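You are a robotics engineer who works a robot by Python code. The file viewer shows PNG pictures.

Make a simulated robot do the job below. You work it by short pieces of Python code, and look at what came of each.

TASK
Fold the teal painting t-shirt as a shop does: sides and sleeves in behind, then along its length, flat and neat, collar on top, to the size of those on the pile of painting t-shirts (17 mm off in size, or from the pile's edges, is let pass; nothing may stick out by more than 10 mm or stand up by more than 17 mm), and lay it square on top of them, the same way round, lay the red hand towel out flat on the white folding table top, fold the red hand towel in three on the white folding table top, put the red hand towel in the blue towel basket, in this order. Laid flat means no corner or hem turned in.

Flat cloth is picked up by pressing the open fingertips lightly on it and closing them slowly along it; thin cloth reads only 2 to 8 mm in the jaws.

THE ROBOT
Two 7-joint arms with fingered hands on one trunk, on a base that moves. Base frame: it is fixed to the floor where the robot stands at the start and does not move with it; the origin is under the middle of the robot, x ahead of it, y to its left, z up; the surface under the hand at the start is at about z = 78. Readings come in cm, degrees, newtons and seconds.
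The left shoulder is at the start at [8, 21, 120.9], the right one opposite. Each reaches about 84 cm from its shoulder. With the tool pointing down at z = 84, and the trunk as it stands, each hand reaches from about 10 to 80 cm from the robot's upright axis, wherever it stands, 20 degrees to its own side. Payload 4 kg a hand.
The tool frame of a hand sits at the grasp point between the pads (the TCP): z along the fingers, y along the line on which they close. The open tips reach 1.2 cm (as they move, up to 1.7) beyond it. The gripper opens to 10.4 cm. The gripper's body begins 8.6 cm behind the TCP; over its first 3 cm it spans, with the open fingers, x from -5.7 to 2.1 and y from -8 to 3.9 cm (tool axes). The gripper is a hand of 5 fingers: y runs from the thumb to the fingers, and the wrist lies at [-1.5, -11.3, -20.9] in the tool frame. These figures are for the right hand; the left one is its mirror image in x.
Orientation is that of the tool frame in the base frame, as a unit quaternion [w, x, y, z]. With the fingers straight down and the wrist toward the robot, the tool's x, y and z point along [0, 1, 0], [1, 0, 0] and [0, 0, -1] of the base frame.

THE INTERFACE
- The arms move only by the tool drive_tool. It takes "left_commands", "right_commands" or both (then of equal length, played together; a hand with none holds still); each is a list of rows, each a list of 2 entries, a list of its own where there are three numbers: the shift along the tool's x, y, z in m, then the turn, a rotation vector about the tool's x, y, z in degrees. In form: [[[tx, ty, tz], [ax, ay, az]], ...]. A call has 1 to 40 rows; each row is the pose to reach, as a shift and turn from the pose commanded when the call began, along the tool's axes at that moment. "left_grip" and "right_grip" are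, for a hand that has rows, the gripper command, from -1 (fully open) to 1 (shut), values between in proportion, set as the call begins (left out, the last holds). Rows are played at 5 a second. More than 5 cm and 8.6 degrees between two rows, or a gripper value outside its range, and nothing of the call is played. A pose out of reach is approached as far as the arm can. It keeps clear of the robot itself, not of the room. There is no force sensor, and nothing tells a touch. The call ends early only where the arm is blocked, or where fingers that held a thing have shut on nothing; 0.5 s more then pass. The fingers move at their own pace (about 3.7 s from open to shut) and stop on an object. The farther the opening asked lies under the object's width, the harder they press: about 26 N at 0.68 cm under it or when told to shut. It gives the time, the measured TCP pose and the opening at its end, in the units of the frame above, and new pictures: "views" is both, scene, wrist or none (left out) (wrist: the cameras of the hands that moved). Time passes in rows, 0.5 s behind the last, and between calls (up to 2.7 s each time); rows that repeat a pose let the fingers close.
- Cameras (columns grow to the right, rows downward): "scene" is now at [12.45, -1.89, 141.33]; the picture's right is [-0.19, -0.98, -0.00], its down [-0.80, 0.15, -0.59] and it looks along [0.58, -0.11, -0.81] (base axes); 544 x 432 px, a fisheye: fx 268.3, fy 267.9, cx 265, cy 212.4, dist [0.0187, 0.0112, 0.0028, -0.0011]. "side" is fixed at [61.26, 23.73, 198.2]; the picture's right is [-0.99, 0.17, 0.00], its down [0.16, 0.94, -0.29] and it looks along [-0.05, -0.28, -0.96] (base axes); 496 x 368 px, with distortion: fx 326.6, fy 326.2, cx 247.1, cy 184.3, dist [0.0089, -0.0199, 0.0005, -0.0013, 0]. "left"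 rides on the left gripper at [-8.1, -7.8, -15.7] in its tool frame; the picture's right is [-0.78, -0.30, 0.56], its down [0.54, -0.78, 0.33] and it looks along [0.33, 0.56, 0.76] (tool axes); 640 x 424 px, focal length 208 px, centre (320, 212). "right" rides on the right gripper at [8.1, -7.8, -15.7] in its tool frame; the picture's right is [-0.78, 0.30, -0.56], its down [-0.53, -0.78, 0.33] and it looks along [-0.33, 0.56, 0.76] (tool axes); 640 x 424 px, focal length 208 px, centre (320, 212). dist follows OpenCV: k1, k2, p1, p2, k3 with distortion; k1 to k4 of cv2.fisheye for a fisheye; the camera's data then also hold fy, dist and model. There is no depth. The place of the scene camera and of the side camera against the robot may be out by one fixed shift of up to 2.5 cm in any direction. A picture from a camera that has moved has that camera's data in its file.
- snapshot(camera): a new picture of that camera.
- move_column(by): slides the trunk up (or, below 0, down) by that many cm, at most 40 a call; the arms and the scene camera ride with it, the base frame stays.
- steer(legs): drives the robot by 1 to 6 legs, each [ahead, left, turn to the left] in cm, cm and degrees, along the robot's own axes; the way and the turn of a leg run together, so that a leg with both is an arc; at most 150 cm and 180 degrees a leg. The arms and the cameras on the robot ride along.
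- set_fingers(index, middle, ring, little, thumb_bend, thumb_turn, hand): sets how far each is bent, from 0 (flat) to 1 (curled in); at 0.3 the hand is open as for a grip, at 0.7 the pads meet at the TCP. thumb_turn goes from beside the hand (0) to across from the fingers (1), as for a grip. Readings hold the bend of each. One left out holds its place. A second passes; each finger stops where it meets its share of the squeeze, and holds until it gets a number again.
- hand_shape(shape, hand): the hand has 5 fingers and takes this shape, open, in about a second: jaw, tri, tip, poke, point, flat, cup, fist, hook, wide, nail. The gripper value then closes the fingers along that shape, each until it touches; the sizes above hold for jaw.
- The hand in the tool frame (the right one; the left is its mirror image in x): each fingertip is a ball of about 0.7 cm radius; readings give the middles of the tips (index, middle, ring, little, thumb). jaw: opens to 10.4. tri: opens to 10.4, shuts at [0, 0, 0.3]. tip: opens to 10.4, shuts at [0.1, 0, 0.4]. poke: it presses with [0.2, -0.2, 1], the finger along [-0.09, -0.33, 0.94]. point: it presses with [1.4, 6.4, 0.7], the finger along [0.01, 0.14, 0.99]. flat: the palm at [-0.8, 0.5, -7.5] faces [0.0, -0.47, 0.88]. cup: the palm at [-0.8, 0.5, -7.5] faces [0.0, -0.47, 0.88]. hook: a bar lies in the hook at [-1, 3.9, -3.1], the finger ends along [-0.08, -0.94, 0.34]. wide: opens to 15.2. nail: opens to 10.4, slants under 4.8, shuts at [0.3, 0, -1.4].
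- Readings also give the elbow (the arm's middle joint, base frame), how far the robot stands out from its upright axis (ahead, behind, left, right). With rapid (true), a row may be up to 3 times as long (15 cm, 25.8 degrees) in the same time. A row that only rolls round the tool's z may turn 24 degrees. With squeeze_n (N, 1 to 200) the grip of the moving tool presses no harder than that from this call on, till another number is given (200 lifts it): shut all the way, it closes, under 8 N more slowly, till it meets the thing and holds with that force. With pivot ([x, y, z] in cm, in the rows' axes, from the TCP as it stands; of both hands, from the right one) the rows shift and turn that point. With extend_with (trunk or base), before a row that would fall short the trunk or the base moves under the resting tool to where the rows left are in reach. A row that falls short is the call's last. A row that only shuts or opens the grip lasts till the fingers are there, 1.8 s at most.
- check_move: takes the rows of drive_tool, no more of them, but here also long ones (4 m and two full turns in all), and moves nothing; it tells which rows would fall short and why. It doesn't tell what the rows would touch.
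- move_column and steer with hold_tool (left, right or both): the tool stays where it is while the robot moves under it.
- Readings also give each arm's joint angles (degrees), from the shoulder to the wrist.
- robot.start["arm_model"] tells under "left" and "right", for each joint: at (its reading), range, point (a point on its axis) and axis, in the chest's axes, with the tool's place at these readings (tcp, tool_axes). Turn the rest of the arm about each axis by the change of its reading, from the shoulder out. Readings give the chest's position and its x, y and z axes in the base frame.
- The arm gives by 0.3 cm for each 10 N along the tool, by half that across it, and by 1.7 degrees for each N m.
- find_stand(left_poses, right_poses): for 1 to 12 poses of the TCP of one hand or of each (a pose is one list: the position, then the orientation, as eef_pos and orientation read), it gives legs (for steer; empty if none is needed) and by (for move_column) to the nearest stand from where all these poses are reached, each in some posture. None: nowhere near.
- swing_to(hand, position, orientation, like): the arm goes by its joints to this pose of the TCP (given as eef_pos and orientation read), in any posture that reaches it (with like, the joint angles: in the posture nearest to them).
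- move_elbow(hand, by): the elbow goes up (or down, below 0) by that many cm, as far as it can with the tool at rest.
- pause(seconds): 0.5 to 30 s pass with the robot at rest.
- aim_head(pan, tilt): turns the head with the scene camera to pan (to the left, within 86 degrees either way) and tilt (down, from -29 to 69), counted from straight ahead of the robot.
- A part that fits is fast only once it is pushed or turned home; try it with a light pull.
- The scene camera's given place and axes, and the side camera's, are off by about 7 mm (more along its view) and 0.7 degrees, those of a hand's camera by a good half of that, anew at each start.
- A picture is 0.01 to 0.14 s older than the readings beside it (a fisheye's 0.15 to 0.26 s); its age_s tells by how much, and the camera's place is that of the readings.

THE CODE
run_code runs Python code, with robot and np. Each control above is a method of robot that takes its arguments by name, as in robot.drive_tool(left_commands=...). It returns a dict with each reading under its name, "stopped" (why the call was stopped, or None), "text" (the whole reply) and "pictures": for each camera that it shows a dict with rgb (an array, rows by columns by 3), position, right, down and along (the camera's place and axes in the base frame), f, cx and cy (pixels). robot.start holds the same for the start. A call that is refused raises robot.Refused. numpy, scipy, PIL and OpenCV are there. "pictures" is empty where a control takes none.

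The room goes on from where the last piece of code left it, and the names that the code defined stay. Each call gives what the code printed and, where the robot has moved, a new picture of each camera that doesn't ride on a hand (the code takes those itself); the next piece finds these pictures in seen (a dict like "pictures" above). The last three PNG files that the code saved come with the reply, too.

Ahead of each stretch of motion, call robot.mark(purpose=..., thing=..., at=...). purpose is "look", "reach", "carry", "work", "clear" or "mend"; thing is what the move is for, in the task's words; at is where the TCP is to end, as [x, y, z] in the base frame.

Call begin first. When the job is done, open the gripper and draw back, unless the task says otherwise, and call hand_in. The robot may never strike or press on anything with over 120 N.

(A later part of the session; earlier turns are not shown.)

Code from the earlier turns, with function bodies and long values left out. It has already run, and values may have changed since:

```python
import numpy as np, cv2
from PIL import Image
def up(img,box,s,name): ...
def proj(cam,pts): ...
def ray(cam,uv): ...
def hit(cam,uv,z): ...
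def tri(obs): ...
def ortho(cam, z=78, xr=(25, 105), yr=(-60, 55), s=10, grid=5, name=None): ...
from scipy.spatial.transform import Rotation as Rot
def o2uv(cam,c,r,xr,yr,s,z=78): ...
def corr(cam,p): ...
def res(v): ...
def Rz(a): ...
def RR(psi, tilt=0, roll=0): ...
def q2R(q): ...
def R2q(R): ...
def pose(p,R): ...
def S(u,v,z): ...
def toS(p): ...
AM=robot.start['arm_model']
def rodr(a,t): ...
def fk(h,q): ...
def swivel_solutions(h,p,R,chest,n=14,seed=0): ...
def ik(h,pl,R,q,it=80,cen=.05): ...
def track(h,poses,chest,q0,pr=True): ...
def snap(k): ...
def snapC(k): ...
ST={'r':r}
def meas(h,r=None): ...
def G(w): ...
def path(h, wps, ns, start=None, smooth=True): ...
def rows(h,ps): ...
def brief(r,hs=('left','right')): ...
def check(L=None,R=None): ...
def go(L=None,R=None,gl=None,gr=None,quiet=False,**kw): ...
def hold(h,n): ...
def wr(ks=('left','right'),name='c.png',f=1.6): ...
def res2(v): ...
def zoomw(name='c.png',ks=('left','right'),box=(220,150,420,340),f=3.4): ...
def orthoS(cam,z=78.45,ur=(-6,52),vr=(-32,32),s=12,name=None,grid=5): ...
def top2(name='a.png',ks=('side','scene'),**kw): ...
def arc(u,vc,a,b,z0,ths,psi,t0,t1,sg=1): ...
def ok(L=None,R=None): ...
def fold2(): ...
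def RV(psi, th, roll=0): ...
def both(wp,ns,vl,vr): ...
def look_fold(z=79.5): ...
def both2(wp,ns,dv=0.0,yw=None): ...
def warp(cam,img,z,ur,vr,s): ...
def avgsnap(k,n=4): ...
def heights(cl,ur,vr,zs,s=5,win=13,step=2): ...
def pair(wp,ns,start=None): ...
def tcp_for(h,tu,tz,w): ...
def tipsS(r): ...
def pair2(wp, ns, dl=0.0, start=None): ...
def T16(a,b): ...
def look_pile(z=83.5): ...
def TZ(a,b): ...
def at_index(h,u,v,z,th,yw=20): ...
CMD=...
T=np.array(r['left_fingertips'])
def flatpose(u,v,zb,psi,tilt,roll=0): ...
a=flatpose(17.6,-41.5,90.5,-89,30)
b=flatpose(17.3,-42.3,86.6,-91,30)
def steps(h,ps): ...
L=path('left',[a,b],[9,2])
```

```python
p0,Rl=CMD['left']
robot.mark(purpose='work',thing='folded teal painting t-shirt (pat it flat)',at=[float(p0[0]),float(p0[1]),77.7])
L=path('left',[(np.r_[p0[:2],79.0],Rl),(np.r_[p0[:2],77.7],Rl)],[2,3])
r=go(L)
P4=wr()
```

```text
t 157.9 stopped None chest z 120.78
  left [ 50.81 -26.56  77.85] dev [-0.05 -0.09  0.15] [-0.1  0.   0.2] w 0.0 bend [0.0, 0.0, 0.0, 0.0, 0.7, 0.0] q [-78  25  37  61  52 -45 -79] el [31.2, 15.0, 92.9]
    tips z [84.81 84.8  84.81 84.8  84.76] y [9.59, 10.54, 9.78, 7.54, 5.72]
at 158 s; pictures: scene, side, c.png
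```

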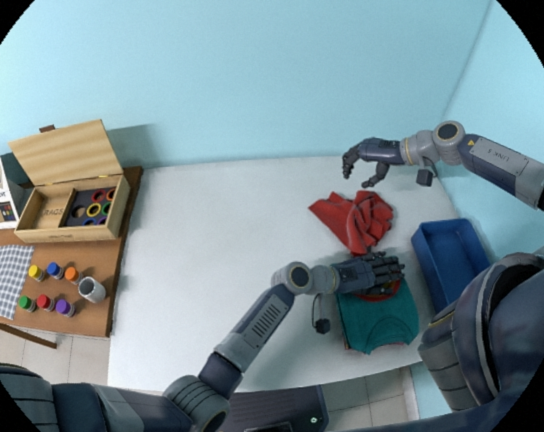

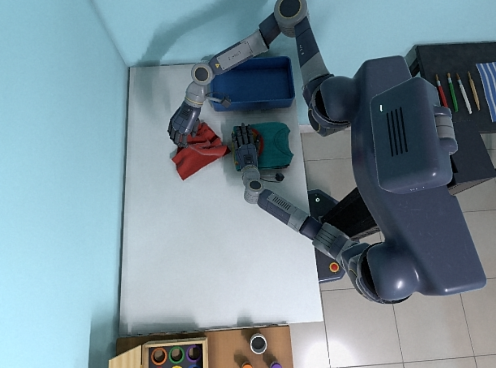

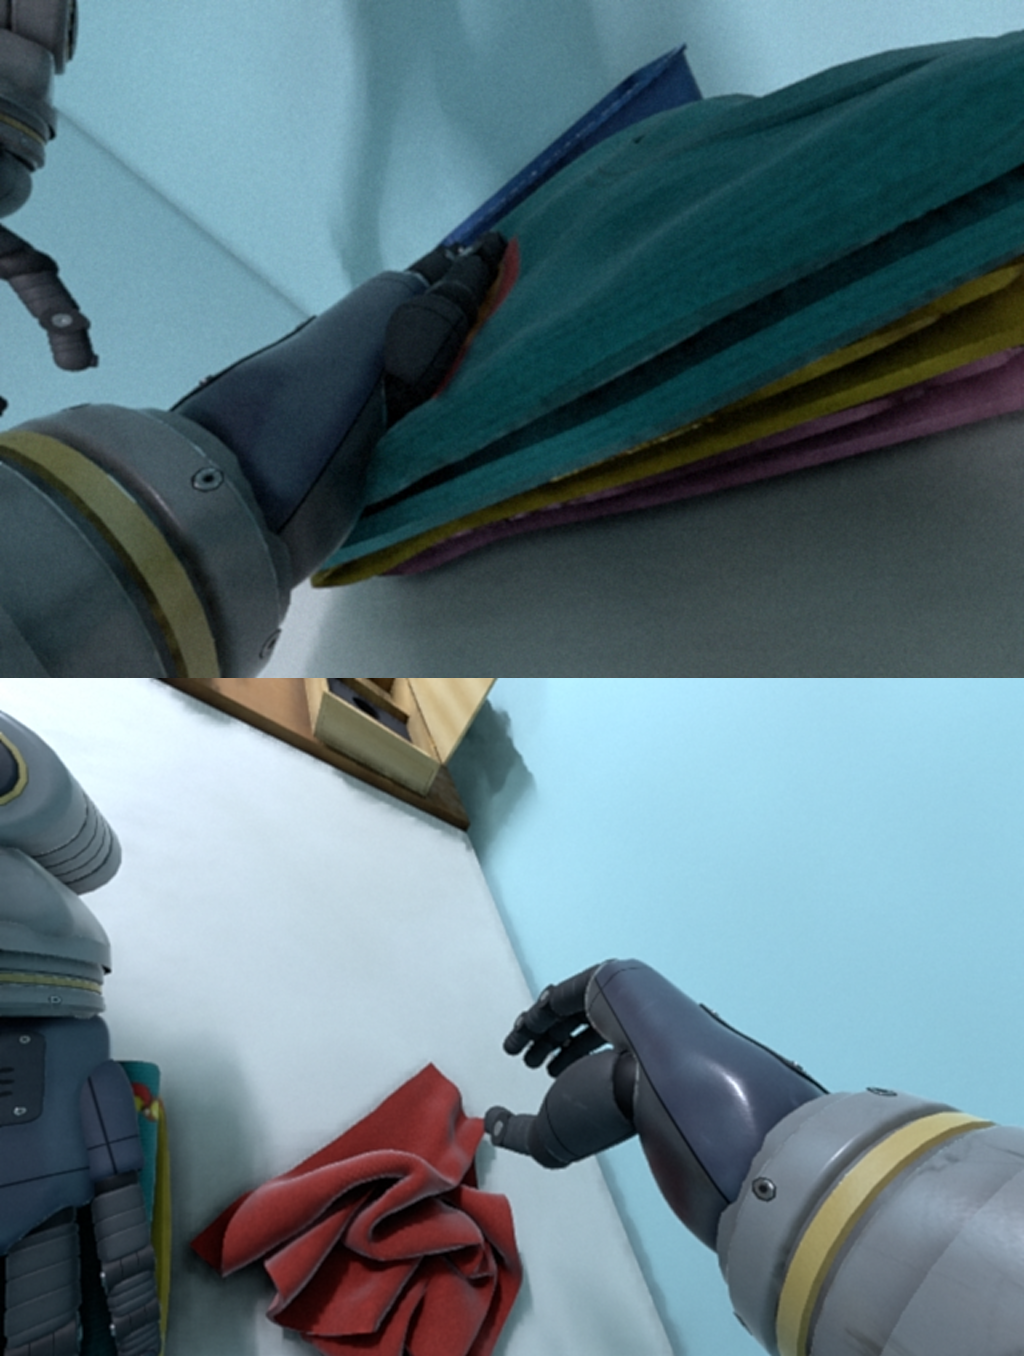

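```python
cr=avgsnap('right',6)
im=cr['rgb'].astype(np.float32)
im=np.clip((im/255)**0.7*255*1.1,0,255).astype(np.uint8)
up(im,(100,225,350,424),5,'a.png')
c2=dict(cr);c2['rgb']=im
ortho(c2,79,(54,86),(-48,-14),28,5,'b.png')
sd=avgsnap('side',4);sc=avgsnap('scene',4)
o1=ortho(sd,79,(54,86),(-48,-14),22,5);o2=ortho(sc,79,(54,86),(-48,-14),22,5)
Image.fromarray(np.hstack([o1,o2])).save('c.png')
```

```text
at 158 s; pictures: a.png, b.png, c.png
```

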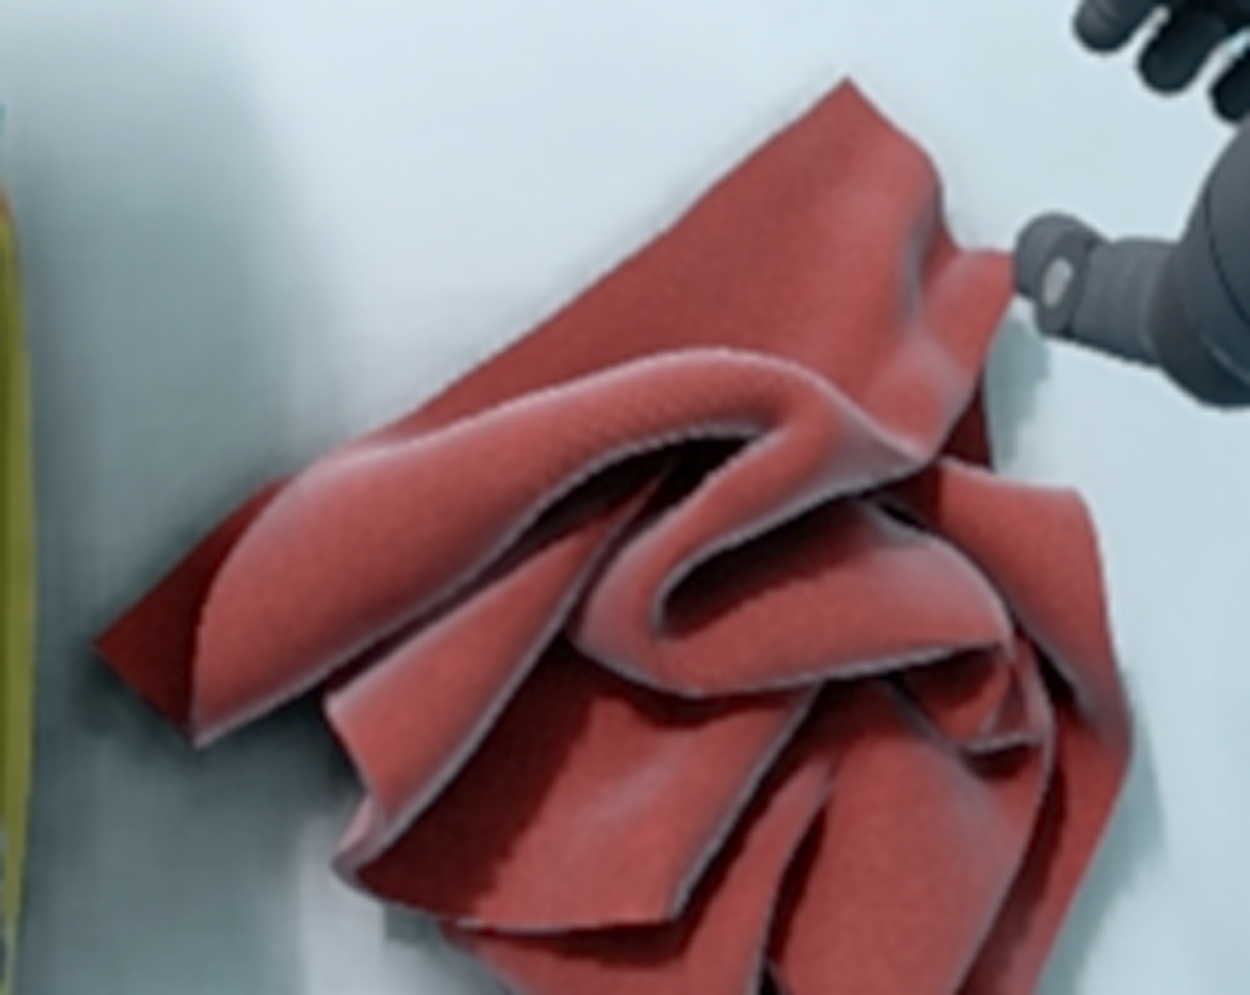

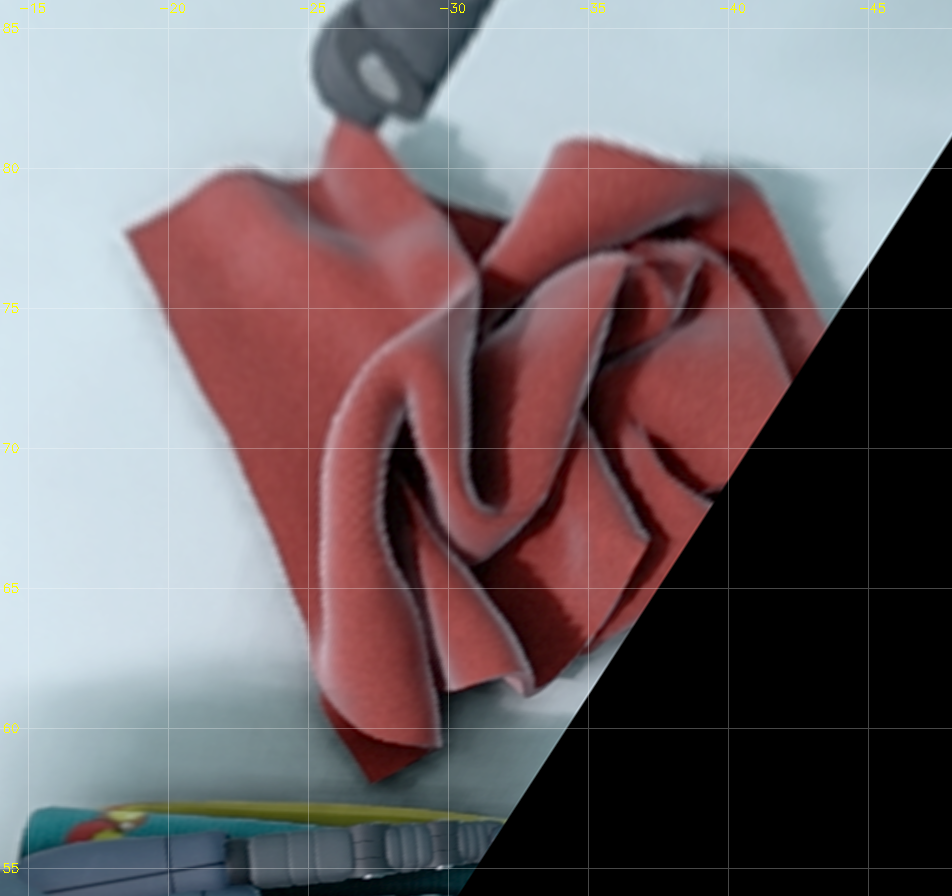

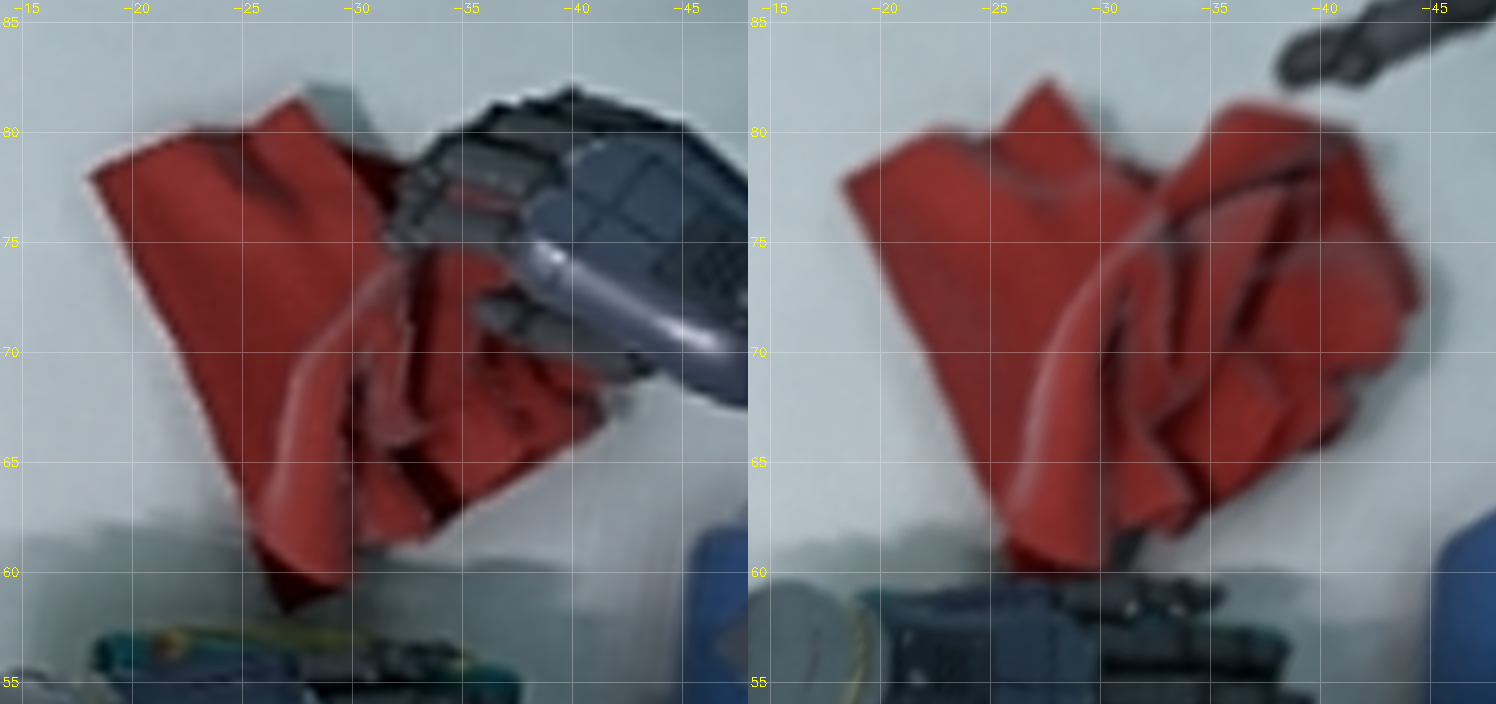

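```python
p0,Rl=CMD['left']
robot.mark(purpose='work',thing='folded teal painting t-shirt (pat it flat)',at=[float(p0[0]),float(p0[1]),76.9])
L=path('left',[(np.r_[p0[:2],76.9],Rl)],[3])
r=go(L)
robot.mark(purpose='clear',thing='folded teal painting t-shirt',at=[58,6,95])
L=path('left',[(np.r_[p0[:2],80.5],Rl),(np.r_[p0[0]+1,p0[1]+4,86],RR(-86,28)),(np.array([58,6,95.]),RR(-62,22))],[3,2,8])
print(steps('left',L),ok(L))
r=go(L)
sd=avgsnap('side',4);sc=avgsnap('scene',4)
heights([sd,sc],(-2,24),(-45,-23),np.arange(80,88,.1))
P4=wr()
```

```text
t 159.5 stopped None chest z 120.79
  left [ 50.83 -26.57  77.37] dev [-0.03 -0.1   0.47] [-0.1  0.   0.3] w 0.0 bend [0.0, 0.0, 0.0, 0.0, 0.7, 0.0] q [-78  25  37  60  52 -45 -80] el [31.2, 14.9, 93.0]
    tips z [84.39 84.32 84.33 84.32 84.28] y [9.72, 10.54, 9.78, 7.54, 5.72]
(np.float64(4.74), np.float64(3.09)) (True, 'every row is in reach')
t 163.1 stopped None chest z 120.74
  left [57.95  5.9  95.09] dev [-0.05 -0.1   0.09] [-0.1  0.1 -0.2] w 9.6 bend [0.0, 0.0, 0.01, 0.0, 0.32, 0.0] q [-61   0  52 127  44 -84 -40] el [27.9, 26.5, 90.7]
    tips z [100.86 100.83 100.88 101.3  101.58] y [9.59, 10.54, 9.65, 7.54, 5.69]
u\v    -24   -26   -28   -30   -32   -34   -36   -38   -40   -42   -44
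  23  83.0  83.3  83.0     .     .     .     .     .     .     .     .
  21  80.0  83.2     .  82.9     .  84.1     .  82.8     .  84.0     .
  19  81.8  85.3  84.7  84.9  84.8     .  84.4  84.6  84.6  84.8  84.5
  17  80.0  85.4  84.9  85.2  85.1  84.2  83.8  84.4  84.8  85.0  87.9
  15  80.0  85.8  85.0  84.9  84.5  84.4  84.3  83.8  83.4  82.7  81.2
  13  81.5  85.8  84.9  84.6  84.3  84.4  84.5  84.1  83.8  84.4  84.4
  11  82.0  81.9  85.2  84.5  84.2  84.5  84.7  84.4  83.9  84.8  84.5
   9  81.4  81.4     .     .  84.7  84.7  85.0     .     .  85.5  84.5
   7  87.5     .     .     .     .  84.9     .     .     .  85.6  87.5
   5  87.7  80.9     .  84.3     .     .     .  84.8     .  85.0  85.2
   3  80.9  82.5  84.1  83.4     .     .     .  84.8  85.9  84.7  83.0
   1  82.9  83.4  82.8  82.0  81.8  81.4  80.5     .  82.7  82.9  81.5
  -1  85.8  83.2  82.7  82.2  81.8  81.4     .  82.8  82.2  81.6     .
at 163 s; pictures: scene, side, c.png
```

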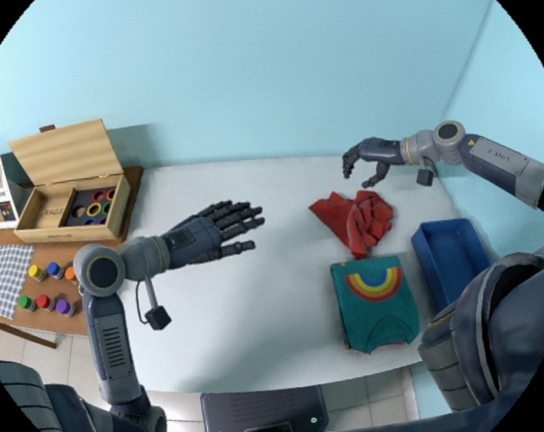

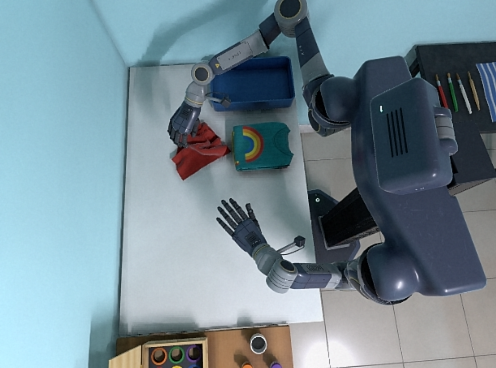

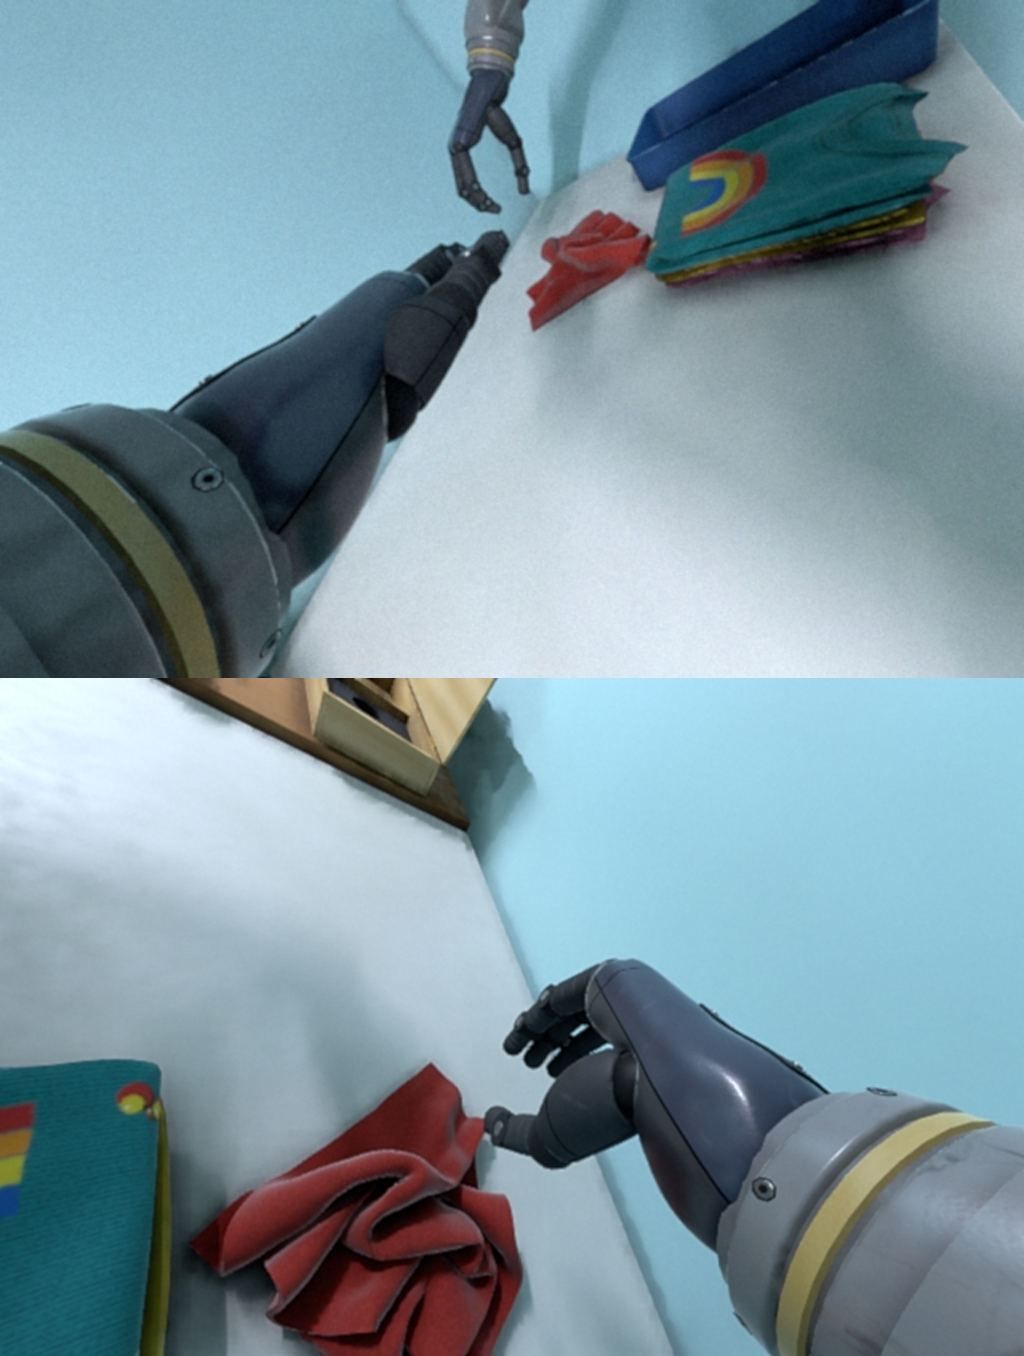

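```python
cl=avgsnap('left',4);cr=avgsnap('right',4)
def redmask(img):
    i=img.astype(np.float32);return (i[...,0]-0.5*(i[...,1]+i[...,2]))
os_=[ortho(c,78.3,(72,84),(-27,-13),40,2) for c in (sd,sc,cl,cr)]
Image.fromarray(np.vstack([np.hstack(os_[:2]),np.hstack(os_[2:])])).save('a.png')
im=np.clip((cl['rgb']/255.)**0.7*255*1.1,0,255).astype(np.uint8)
up(im,(320,40,620,220),5,'b.png')
```

```text
at 163 s; pictures: a.png, b.png
```

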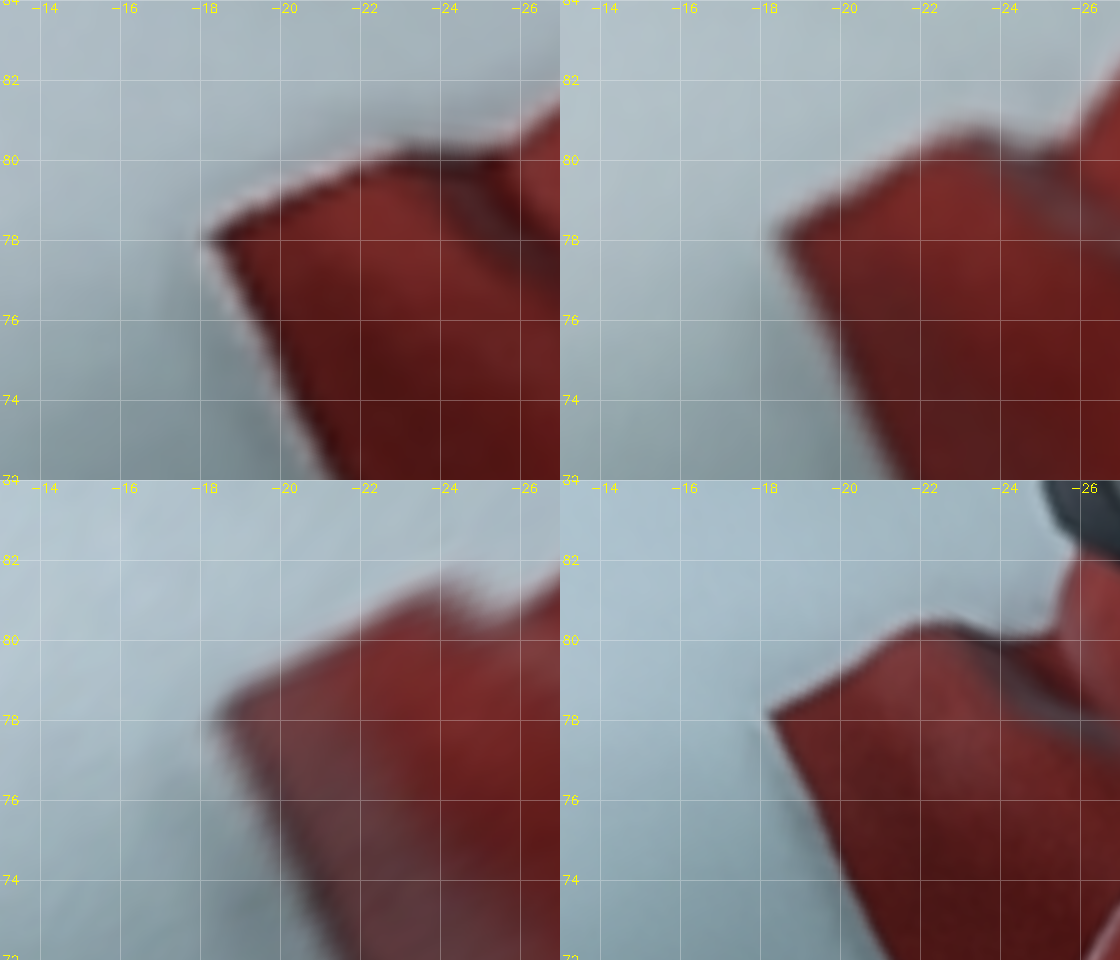

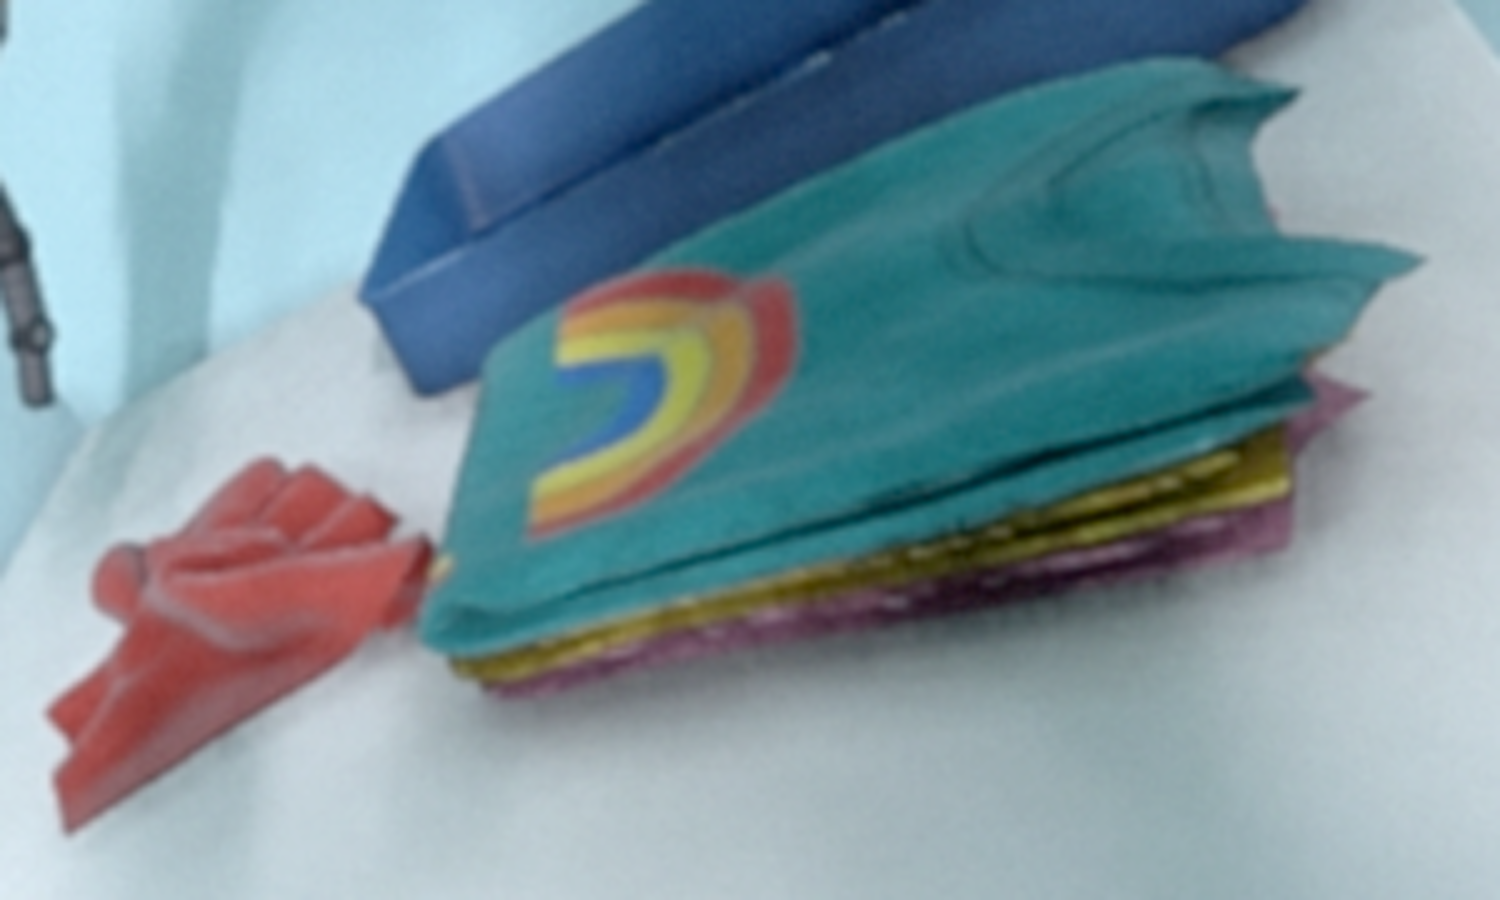

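```python
def dirv(a): return np.array([np.cos(np.radians(a)),np.sin(np.radians(a)),0.])
A=np.array([78.15,-18.1,0]);psA=70;RA=RR(psA,0);d=dirv(psA)
print(ST['r']['right_fingertips'])
pA=A-(1.7+2.3)*d+0.25*RA[:,0];pA[2]=79.15
R_=path('right',[(pA+[0,0,4],RA),(pA,RA)],[5,3])
print(steps('right',R_),ok(None,R_))
track('right',R_[1::2],ST['r']['chest position'],ST['r']['right_joint angles'])
up1=[(pA-1.6*d+[0,0,8],RR(66,8)),(np.array([70,-10,108.]),RR(45,40)),(np.array([68,0,128.]),RR(30,65))]
Rr=path('right',[(pA+[0,0,4],RA),(pA,RA)]+up1,[5,3,3,7,7]);print(ok(None,Rr))
track('right',Rr[1::2],ST['r']['chest position'],ST['r']['right_joint angles'])
print(AM['right']['rg'])
```

```text
[[0.6, 2.32, 0.41], [-1.11, 2.33, 0.35], [-2.77, 2.27, 0.0], [-4.27, 2.61, -1.32], [-0.06, -2.39, 0.42]]
(np.float64(3.84), np.float64(4.88)) (True, 'every row is in reach')
r [ 75. -24.  90.] err 0.0 [ 67  76 -97  76 -63  54 117] elbow [ 39. -44. 114.] margin 39@1
r [ 76. -22.  85.] err 0.0 [ 57  67 -88  64 -75  63 111] elbow [ 43. -40. 109.] margin 50@1
r [ 77. -22.  82.] err 0.0 [ 52  63 -86  57 -79  66 105] elbow [ 45. -38. 107.] margin 49@6
r [ 77. -22.  79.] err 0.0 [ 51  60 -84  54 -80  65 102] elbow [ 45. -37. 106.] margin 50@6
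(True, 'every row is in reach')
r [ 75. -24.  90.] err 0.0 [ 67  76 -97  76 -63  54 117] elbow [ 39. -44. 114.] margin 39@1
r [ 76. -22.  85.] err 0.0 [ 57  67 -88  64 -75  63 111] elbow [ 43. -40. 109.] margin 50@1
r [ 77. -22.  81.] err 0.0 [ 52  63 -86  57 -79  66 105] elbow [ 45. -38. 107.] margin 49@6
r [ 77. -22.  79.] err 0.0 [ 51  60 -84  54 -80  65 102] elbow [ 45. -37. 106.] margin 50@6
r [ 76. -23.  84.] err 0.0 [ 57  63 -84  60 -75  67 104] elbow [ 43. -39. 107.] margin 48@6
r [ 76. -23.  90.] err 0.0 [ 65  66 -83  70 -69  65 109] elbow [ 40. -41. 108.] margin 42@1
r [ 74. -19.  96.] err 0.0 [ 74  67 -86  87 -65  54 118] elbow [ 36. -43. 109.] margin 33@1
r [ 72. -14. 102.] err 0.0 [ 80  82 -98 104 -45  29 118] elbow [ 33. -46. 117.] margin 27@1
r [ 70. -10. 108.] err 0.0 [  81   93 -102  117  -14    9   99] elbow [ 33. -46. 123.] margin 26@1
r [ 69.  -7. 114.] err 0.0 [ 80  93 -94 126  10  -5  79] elbow [ 33. -46. 122.] margin 21@4
r [ 68.  -4. 120.] err 0.0 [ 74  79 -80 132  30 -25  55] elbow [ 36. -45. 115.] margin 14@4
r [ 68.  -1. 125.] err 0.0 [ 55  66 -63 135  26 -47  47] elbow [ 44. -39. 108.] margin 11@4
[[-107.  107.]
 [ -66.  124.]
 [-147.  147.]
 [   2.  147.]
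 [-164.  164.]
 [-115.  115.]
 [-172.  172.]]
at 163 s; pictures: scene, side
```

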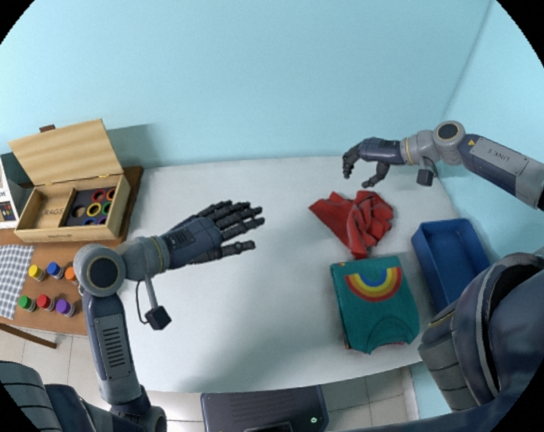

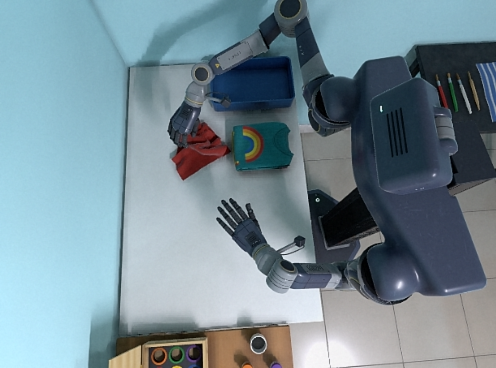

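```python
robot.mark(purpose='reach',thing='red hand towel (free corner)',at=[float(x) for x in pA])
pA[2]=79.2
R_=path('right',[(pA+[0,0,4],RA),(pA,RA)],[5,3])
r=go(None,R_)
def tipsB(h,r=None):
    p,R=meas(h,r);return np.round([p+R@np.array(t) for t in (r or ST['r'])[h+'_fingertips']],1)
print(tipsB('right'))
P4=wr()
```

```text
t 165.2 stopped None chest z 120.75
  right [ 76.62 -21.74  79.44] dev [0.07 0.03 0.24] [ 0.1 -0.2 -0. ] w 3.25 bend [0.58, 0.58, 0.58, 0.58, 0.57, 1.0] q [  48   79 -119   56  -38   49   92] el [48.8, -38.9, 115.9]
    tips z [79.03 79.1  79.46 80.78 79.01] y [2.32, 2.33, 2.27, 2.61, -2.39]
[[ 76.9 -19.4  79. ]
 [ 78.5 -19.9  79.1]
 [ 80.  -20.6  79.5]
 [ 81.5 -20.8  80.8]
 [ 75.9 -24.   79. ]]
at 165 s; pictures: scene, side, c.png
```

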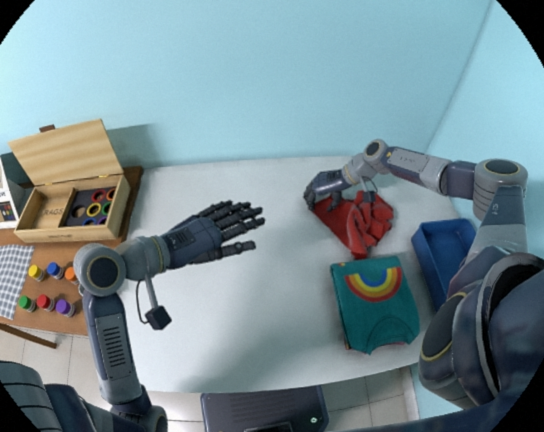

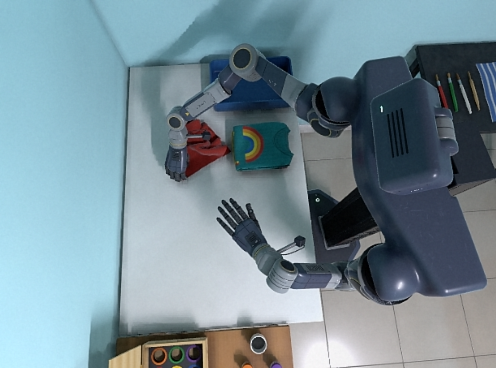

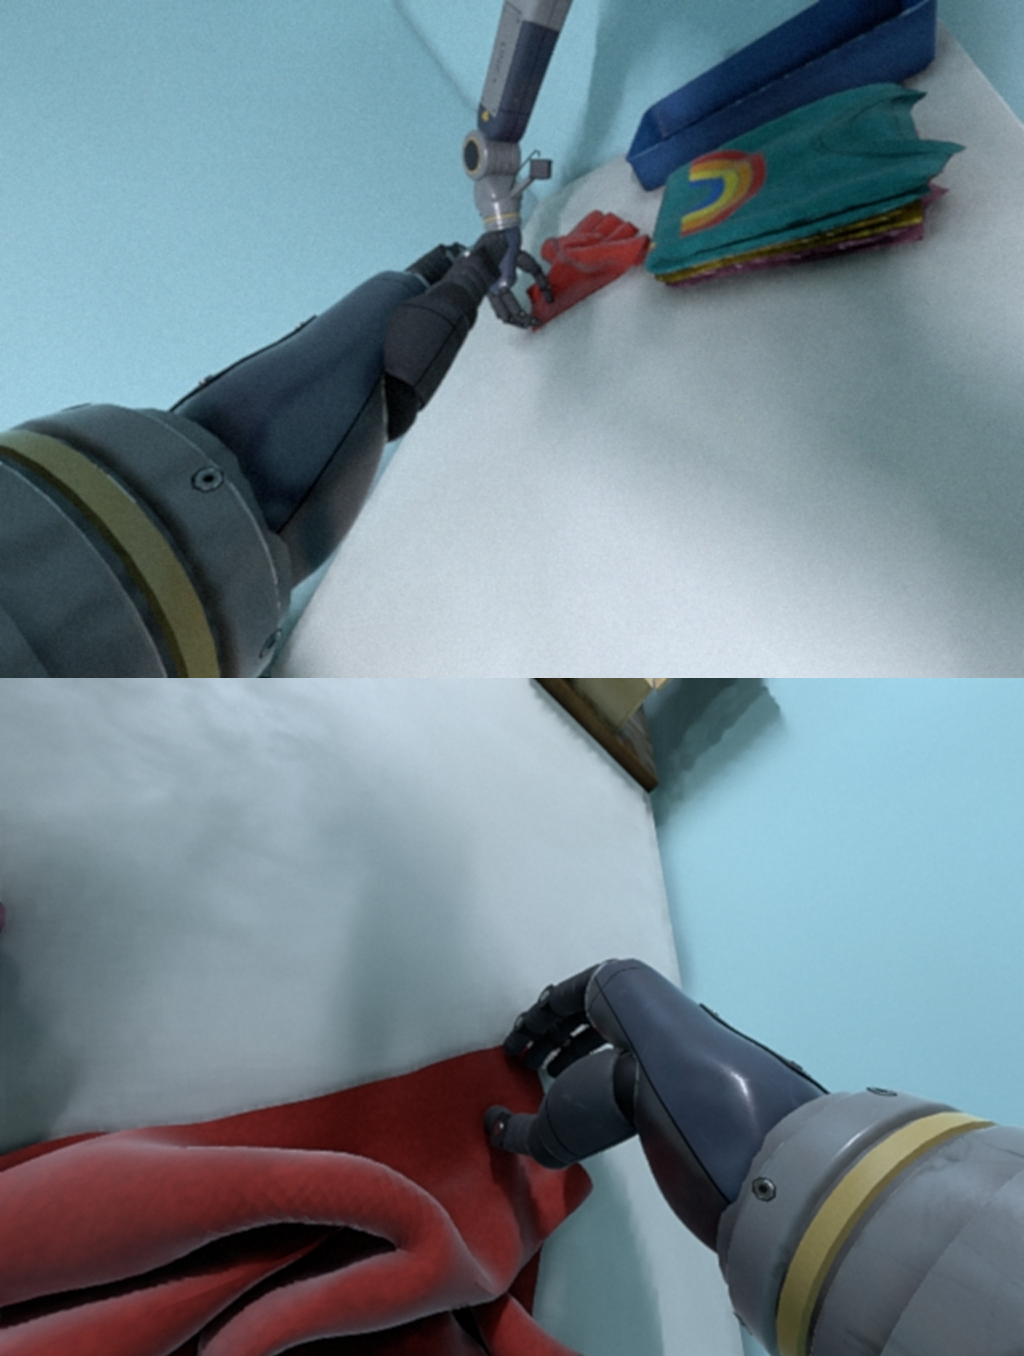

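```python
robot.mark(purpose='reach',thing='red hand towel (pinch the corner)',at=[float(x) for x in pA-1.6*d])
R_=path('right',[(pA-1.6*d,RA)],[4]);R_+= [R_[-1]]*4
r=go(None,R_,gr=1)
robot.mark(purpose='carry',thing='red hand towel',at=[75,-20,88])
R_=path('right',[(pA-1.6*d+[0,0,2.5],RA),(np.array([75,-20.5,88.]),RR(64,14))],[2,3])
r=go(None,R_)
P4=wr()
```

```text
t 167.3 stopped None chest z 120.74
  right [ 76.03 -23.35  79.47] dev [ 0.03 -0.07  0.27] [-0.  -0.2 -0. ] w 0.0 bend [0.7, 0.72, 0.72, 0.72, 0.7, 1.0] q [  50   79 -120   56  -38   50   90] el [48.1, -39.5, 116.0]
    tips z [79.12 79.07 79.41 80.69 79.13] y [0.2, -0.12, -0.05, 0.17, -0.55]
t 169.1 stopped None chest z 120.73
  right [ 75.1  -20.5   87.99] dev [ 0.1   0.   -0.01] [ 0.  -0.1 -0.1] w 0.0 bend [0.69, 0.71, 0.71, 0.71, 0.7, 1.0] q [  62   83 -113   72  -32   46   93] el [42.6, -43.0, 117.8]
    tips z [87.7  87.68 88.08 89.33 87.59] y [0.25, 0.32, 0.38, 0.64, -0.53]
at 170 s; pictures: scene, side, c.png
```

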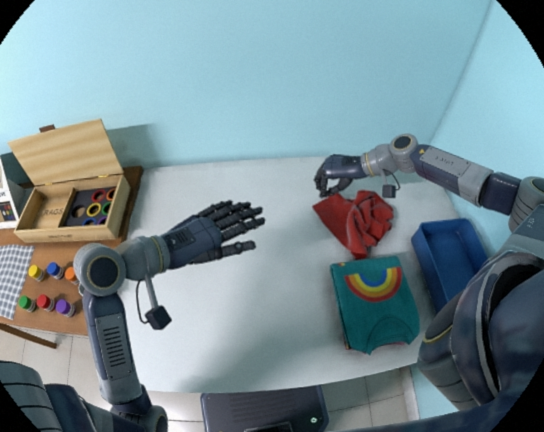

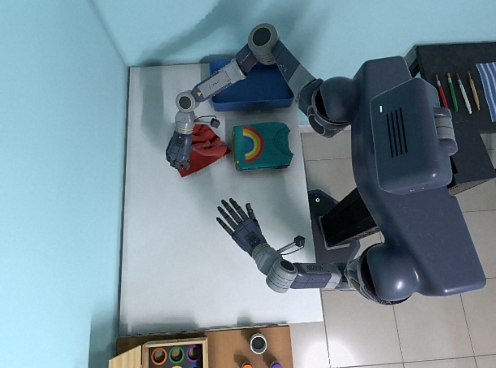

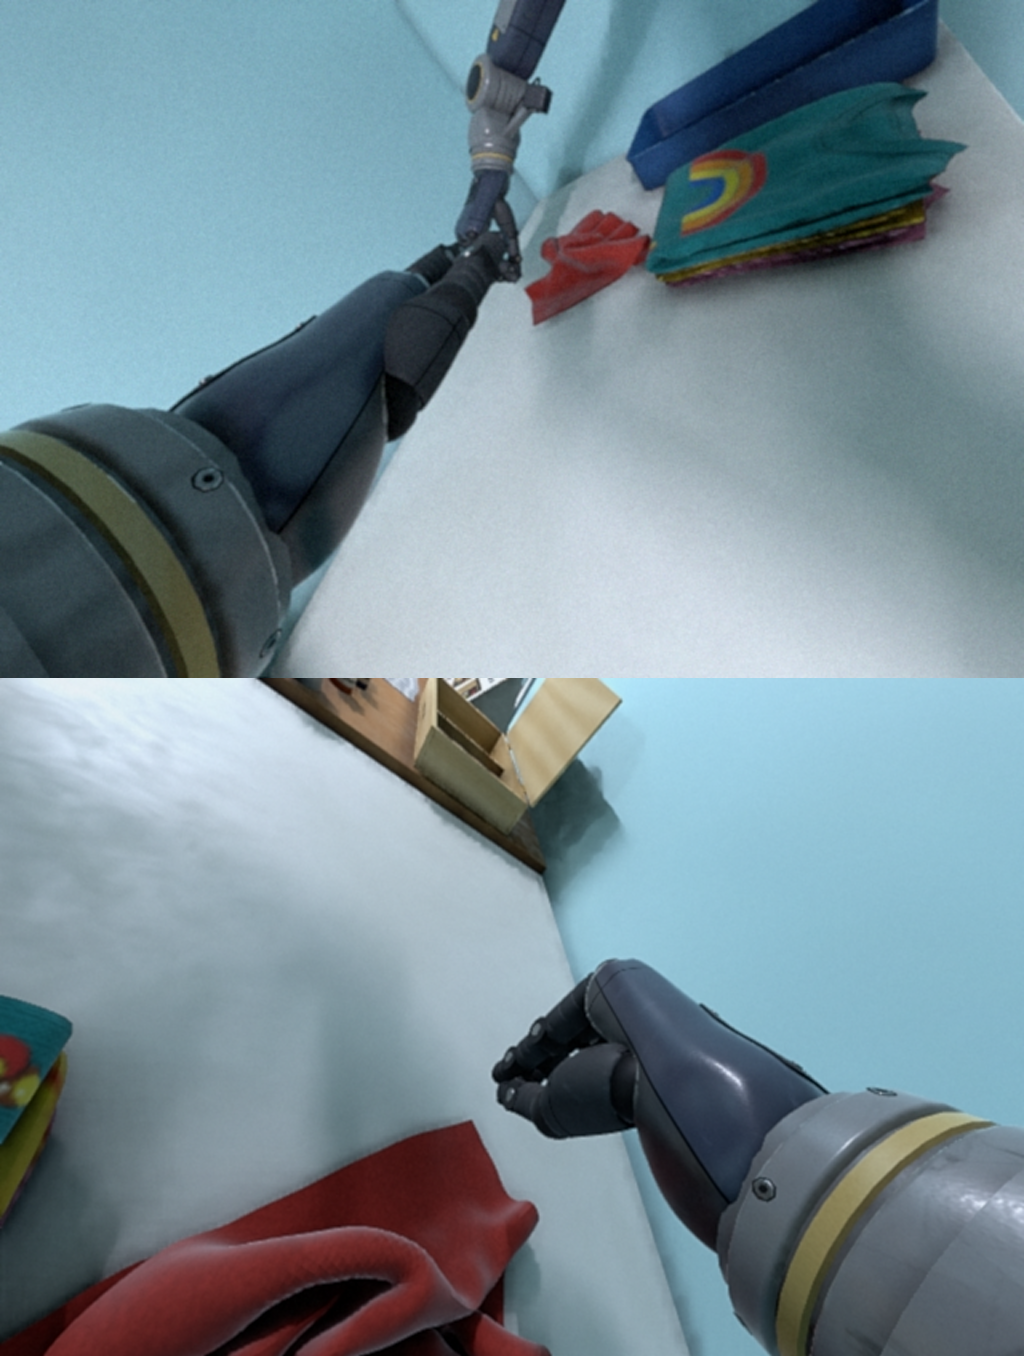

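```python
sd=avgsnap('side',4);sc=avgsnap('scene',4);cl=avgsnap('left',4);cr=avgsnap('right',4)
def gam(c,g=.7):
    c=dict(c);c['rgb']=np.clip((c['rgb']/255.)**g*255*1.05,0,255).astype(np.uint8);return c
os_=[ortho(gam(c),78.3,(68,84),(-30,-13),34,2) for c in (sd,sc,cl,cr)]
Image.fromarray(np.vstack([np.hstack(os_[:2]),np.hstack(os_[2:])])).save('a.png')
up(gam(cr)['rgb'],(100,230,400,424),4.5,'b.png')
```

```text
at 177 s; pictures: a.png, b.png
```

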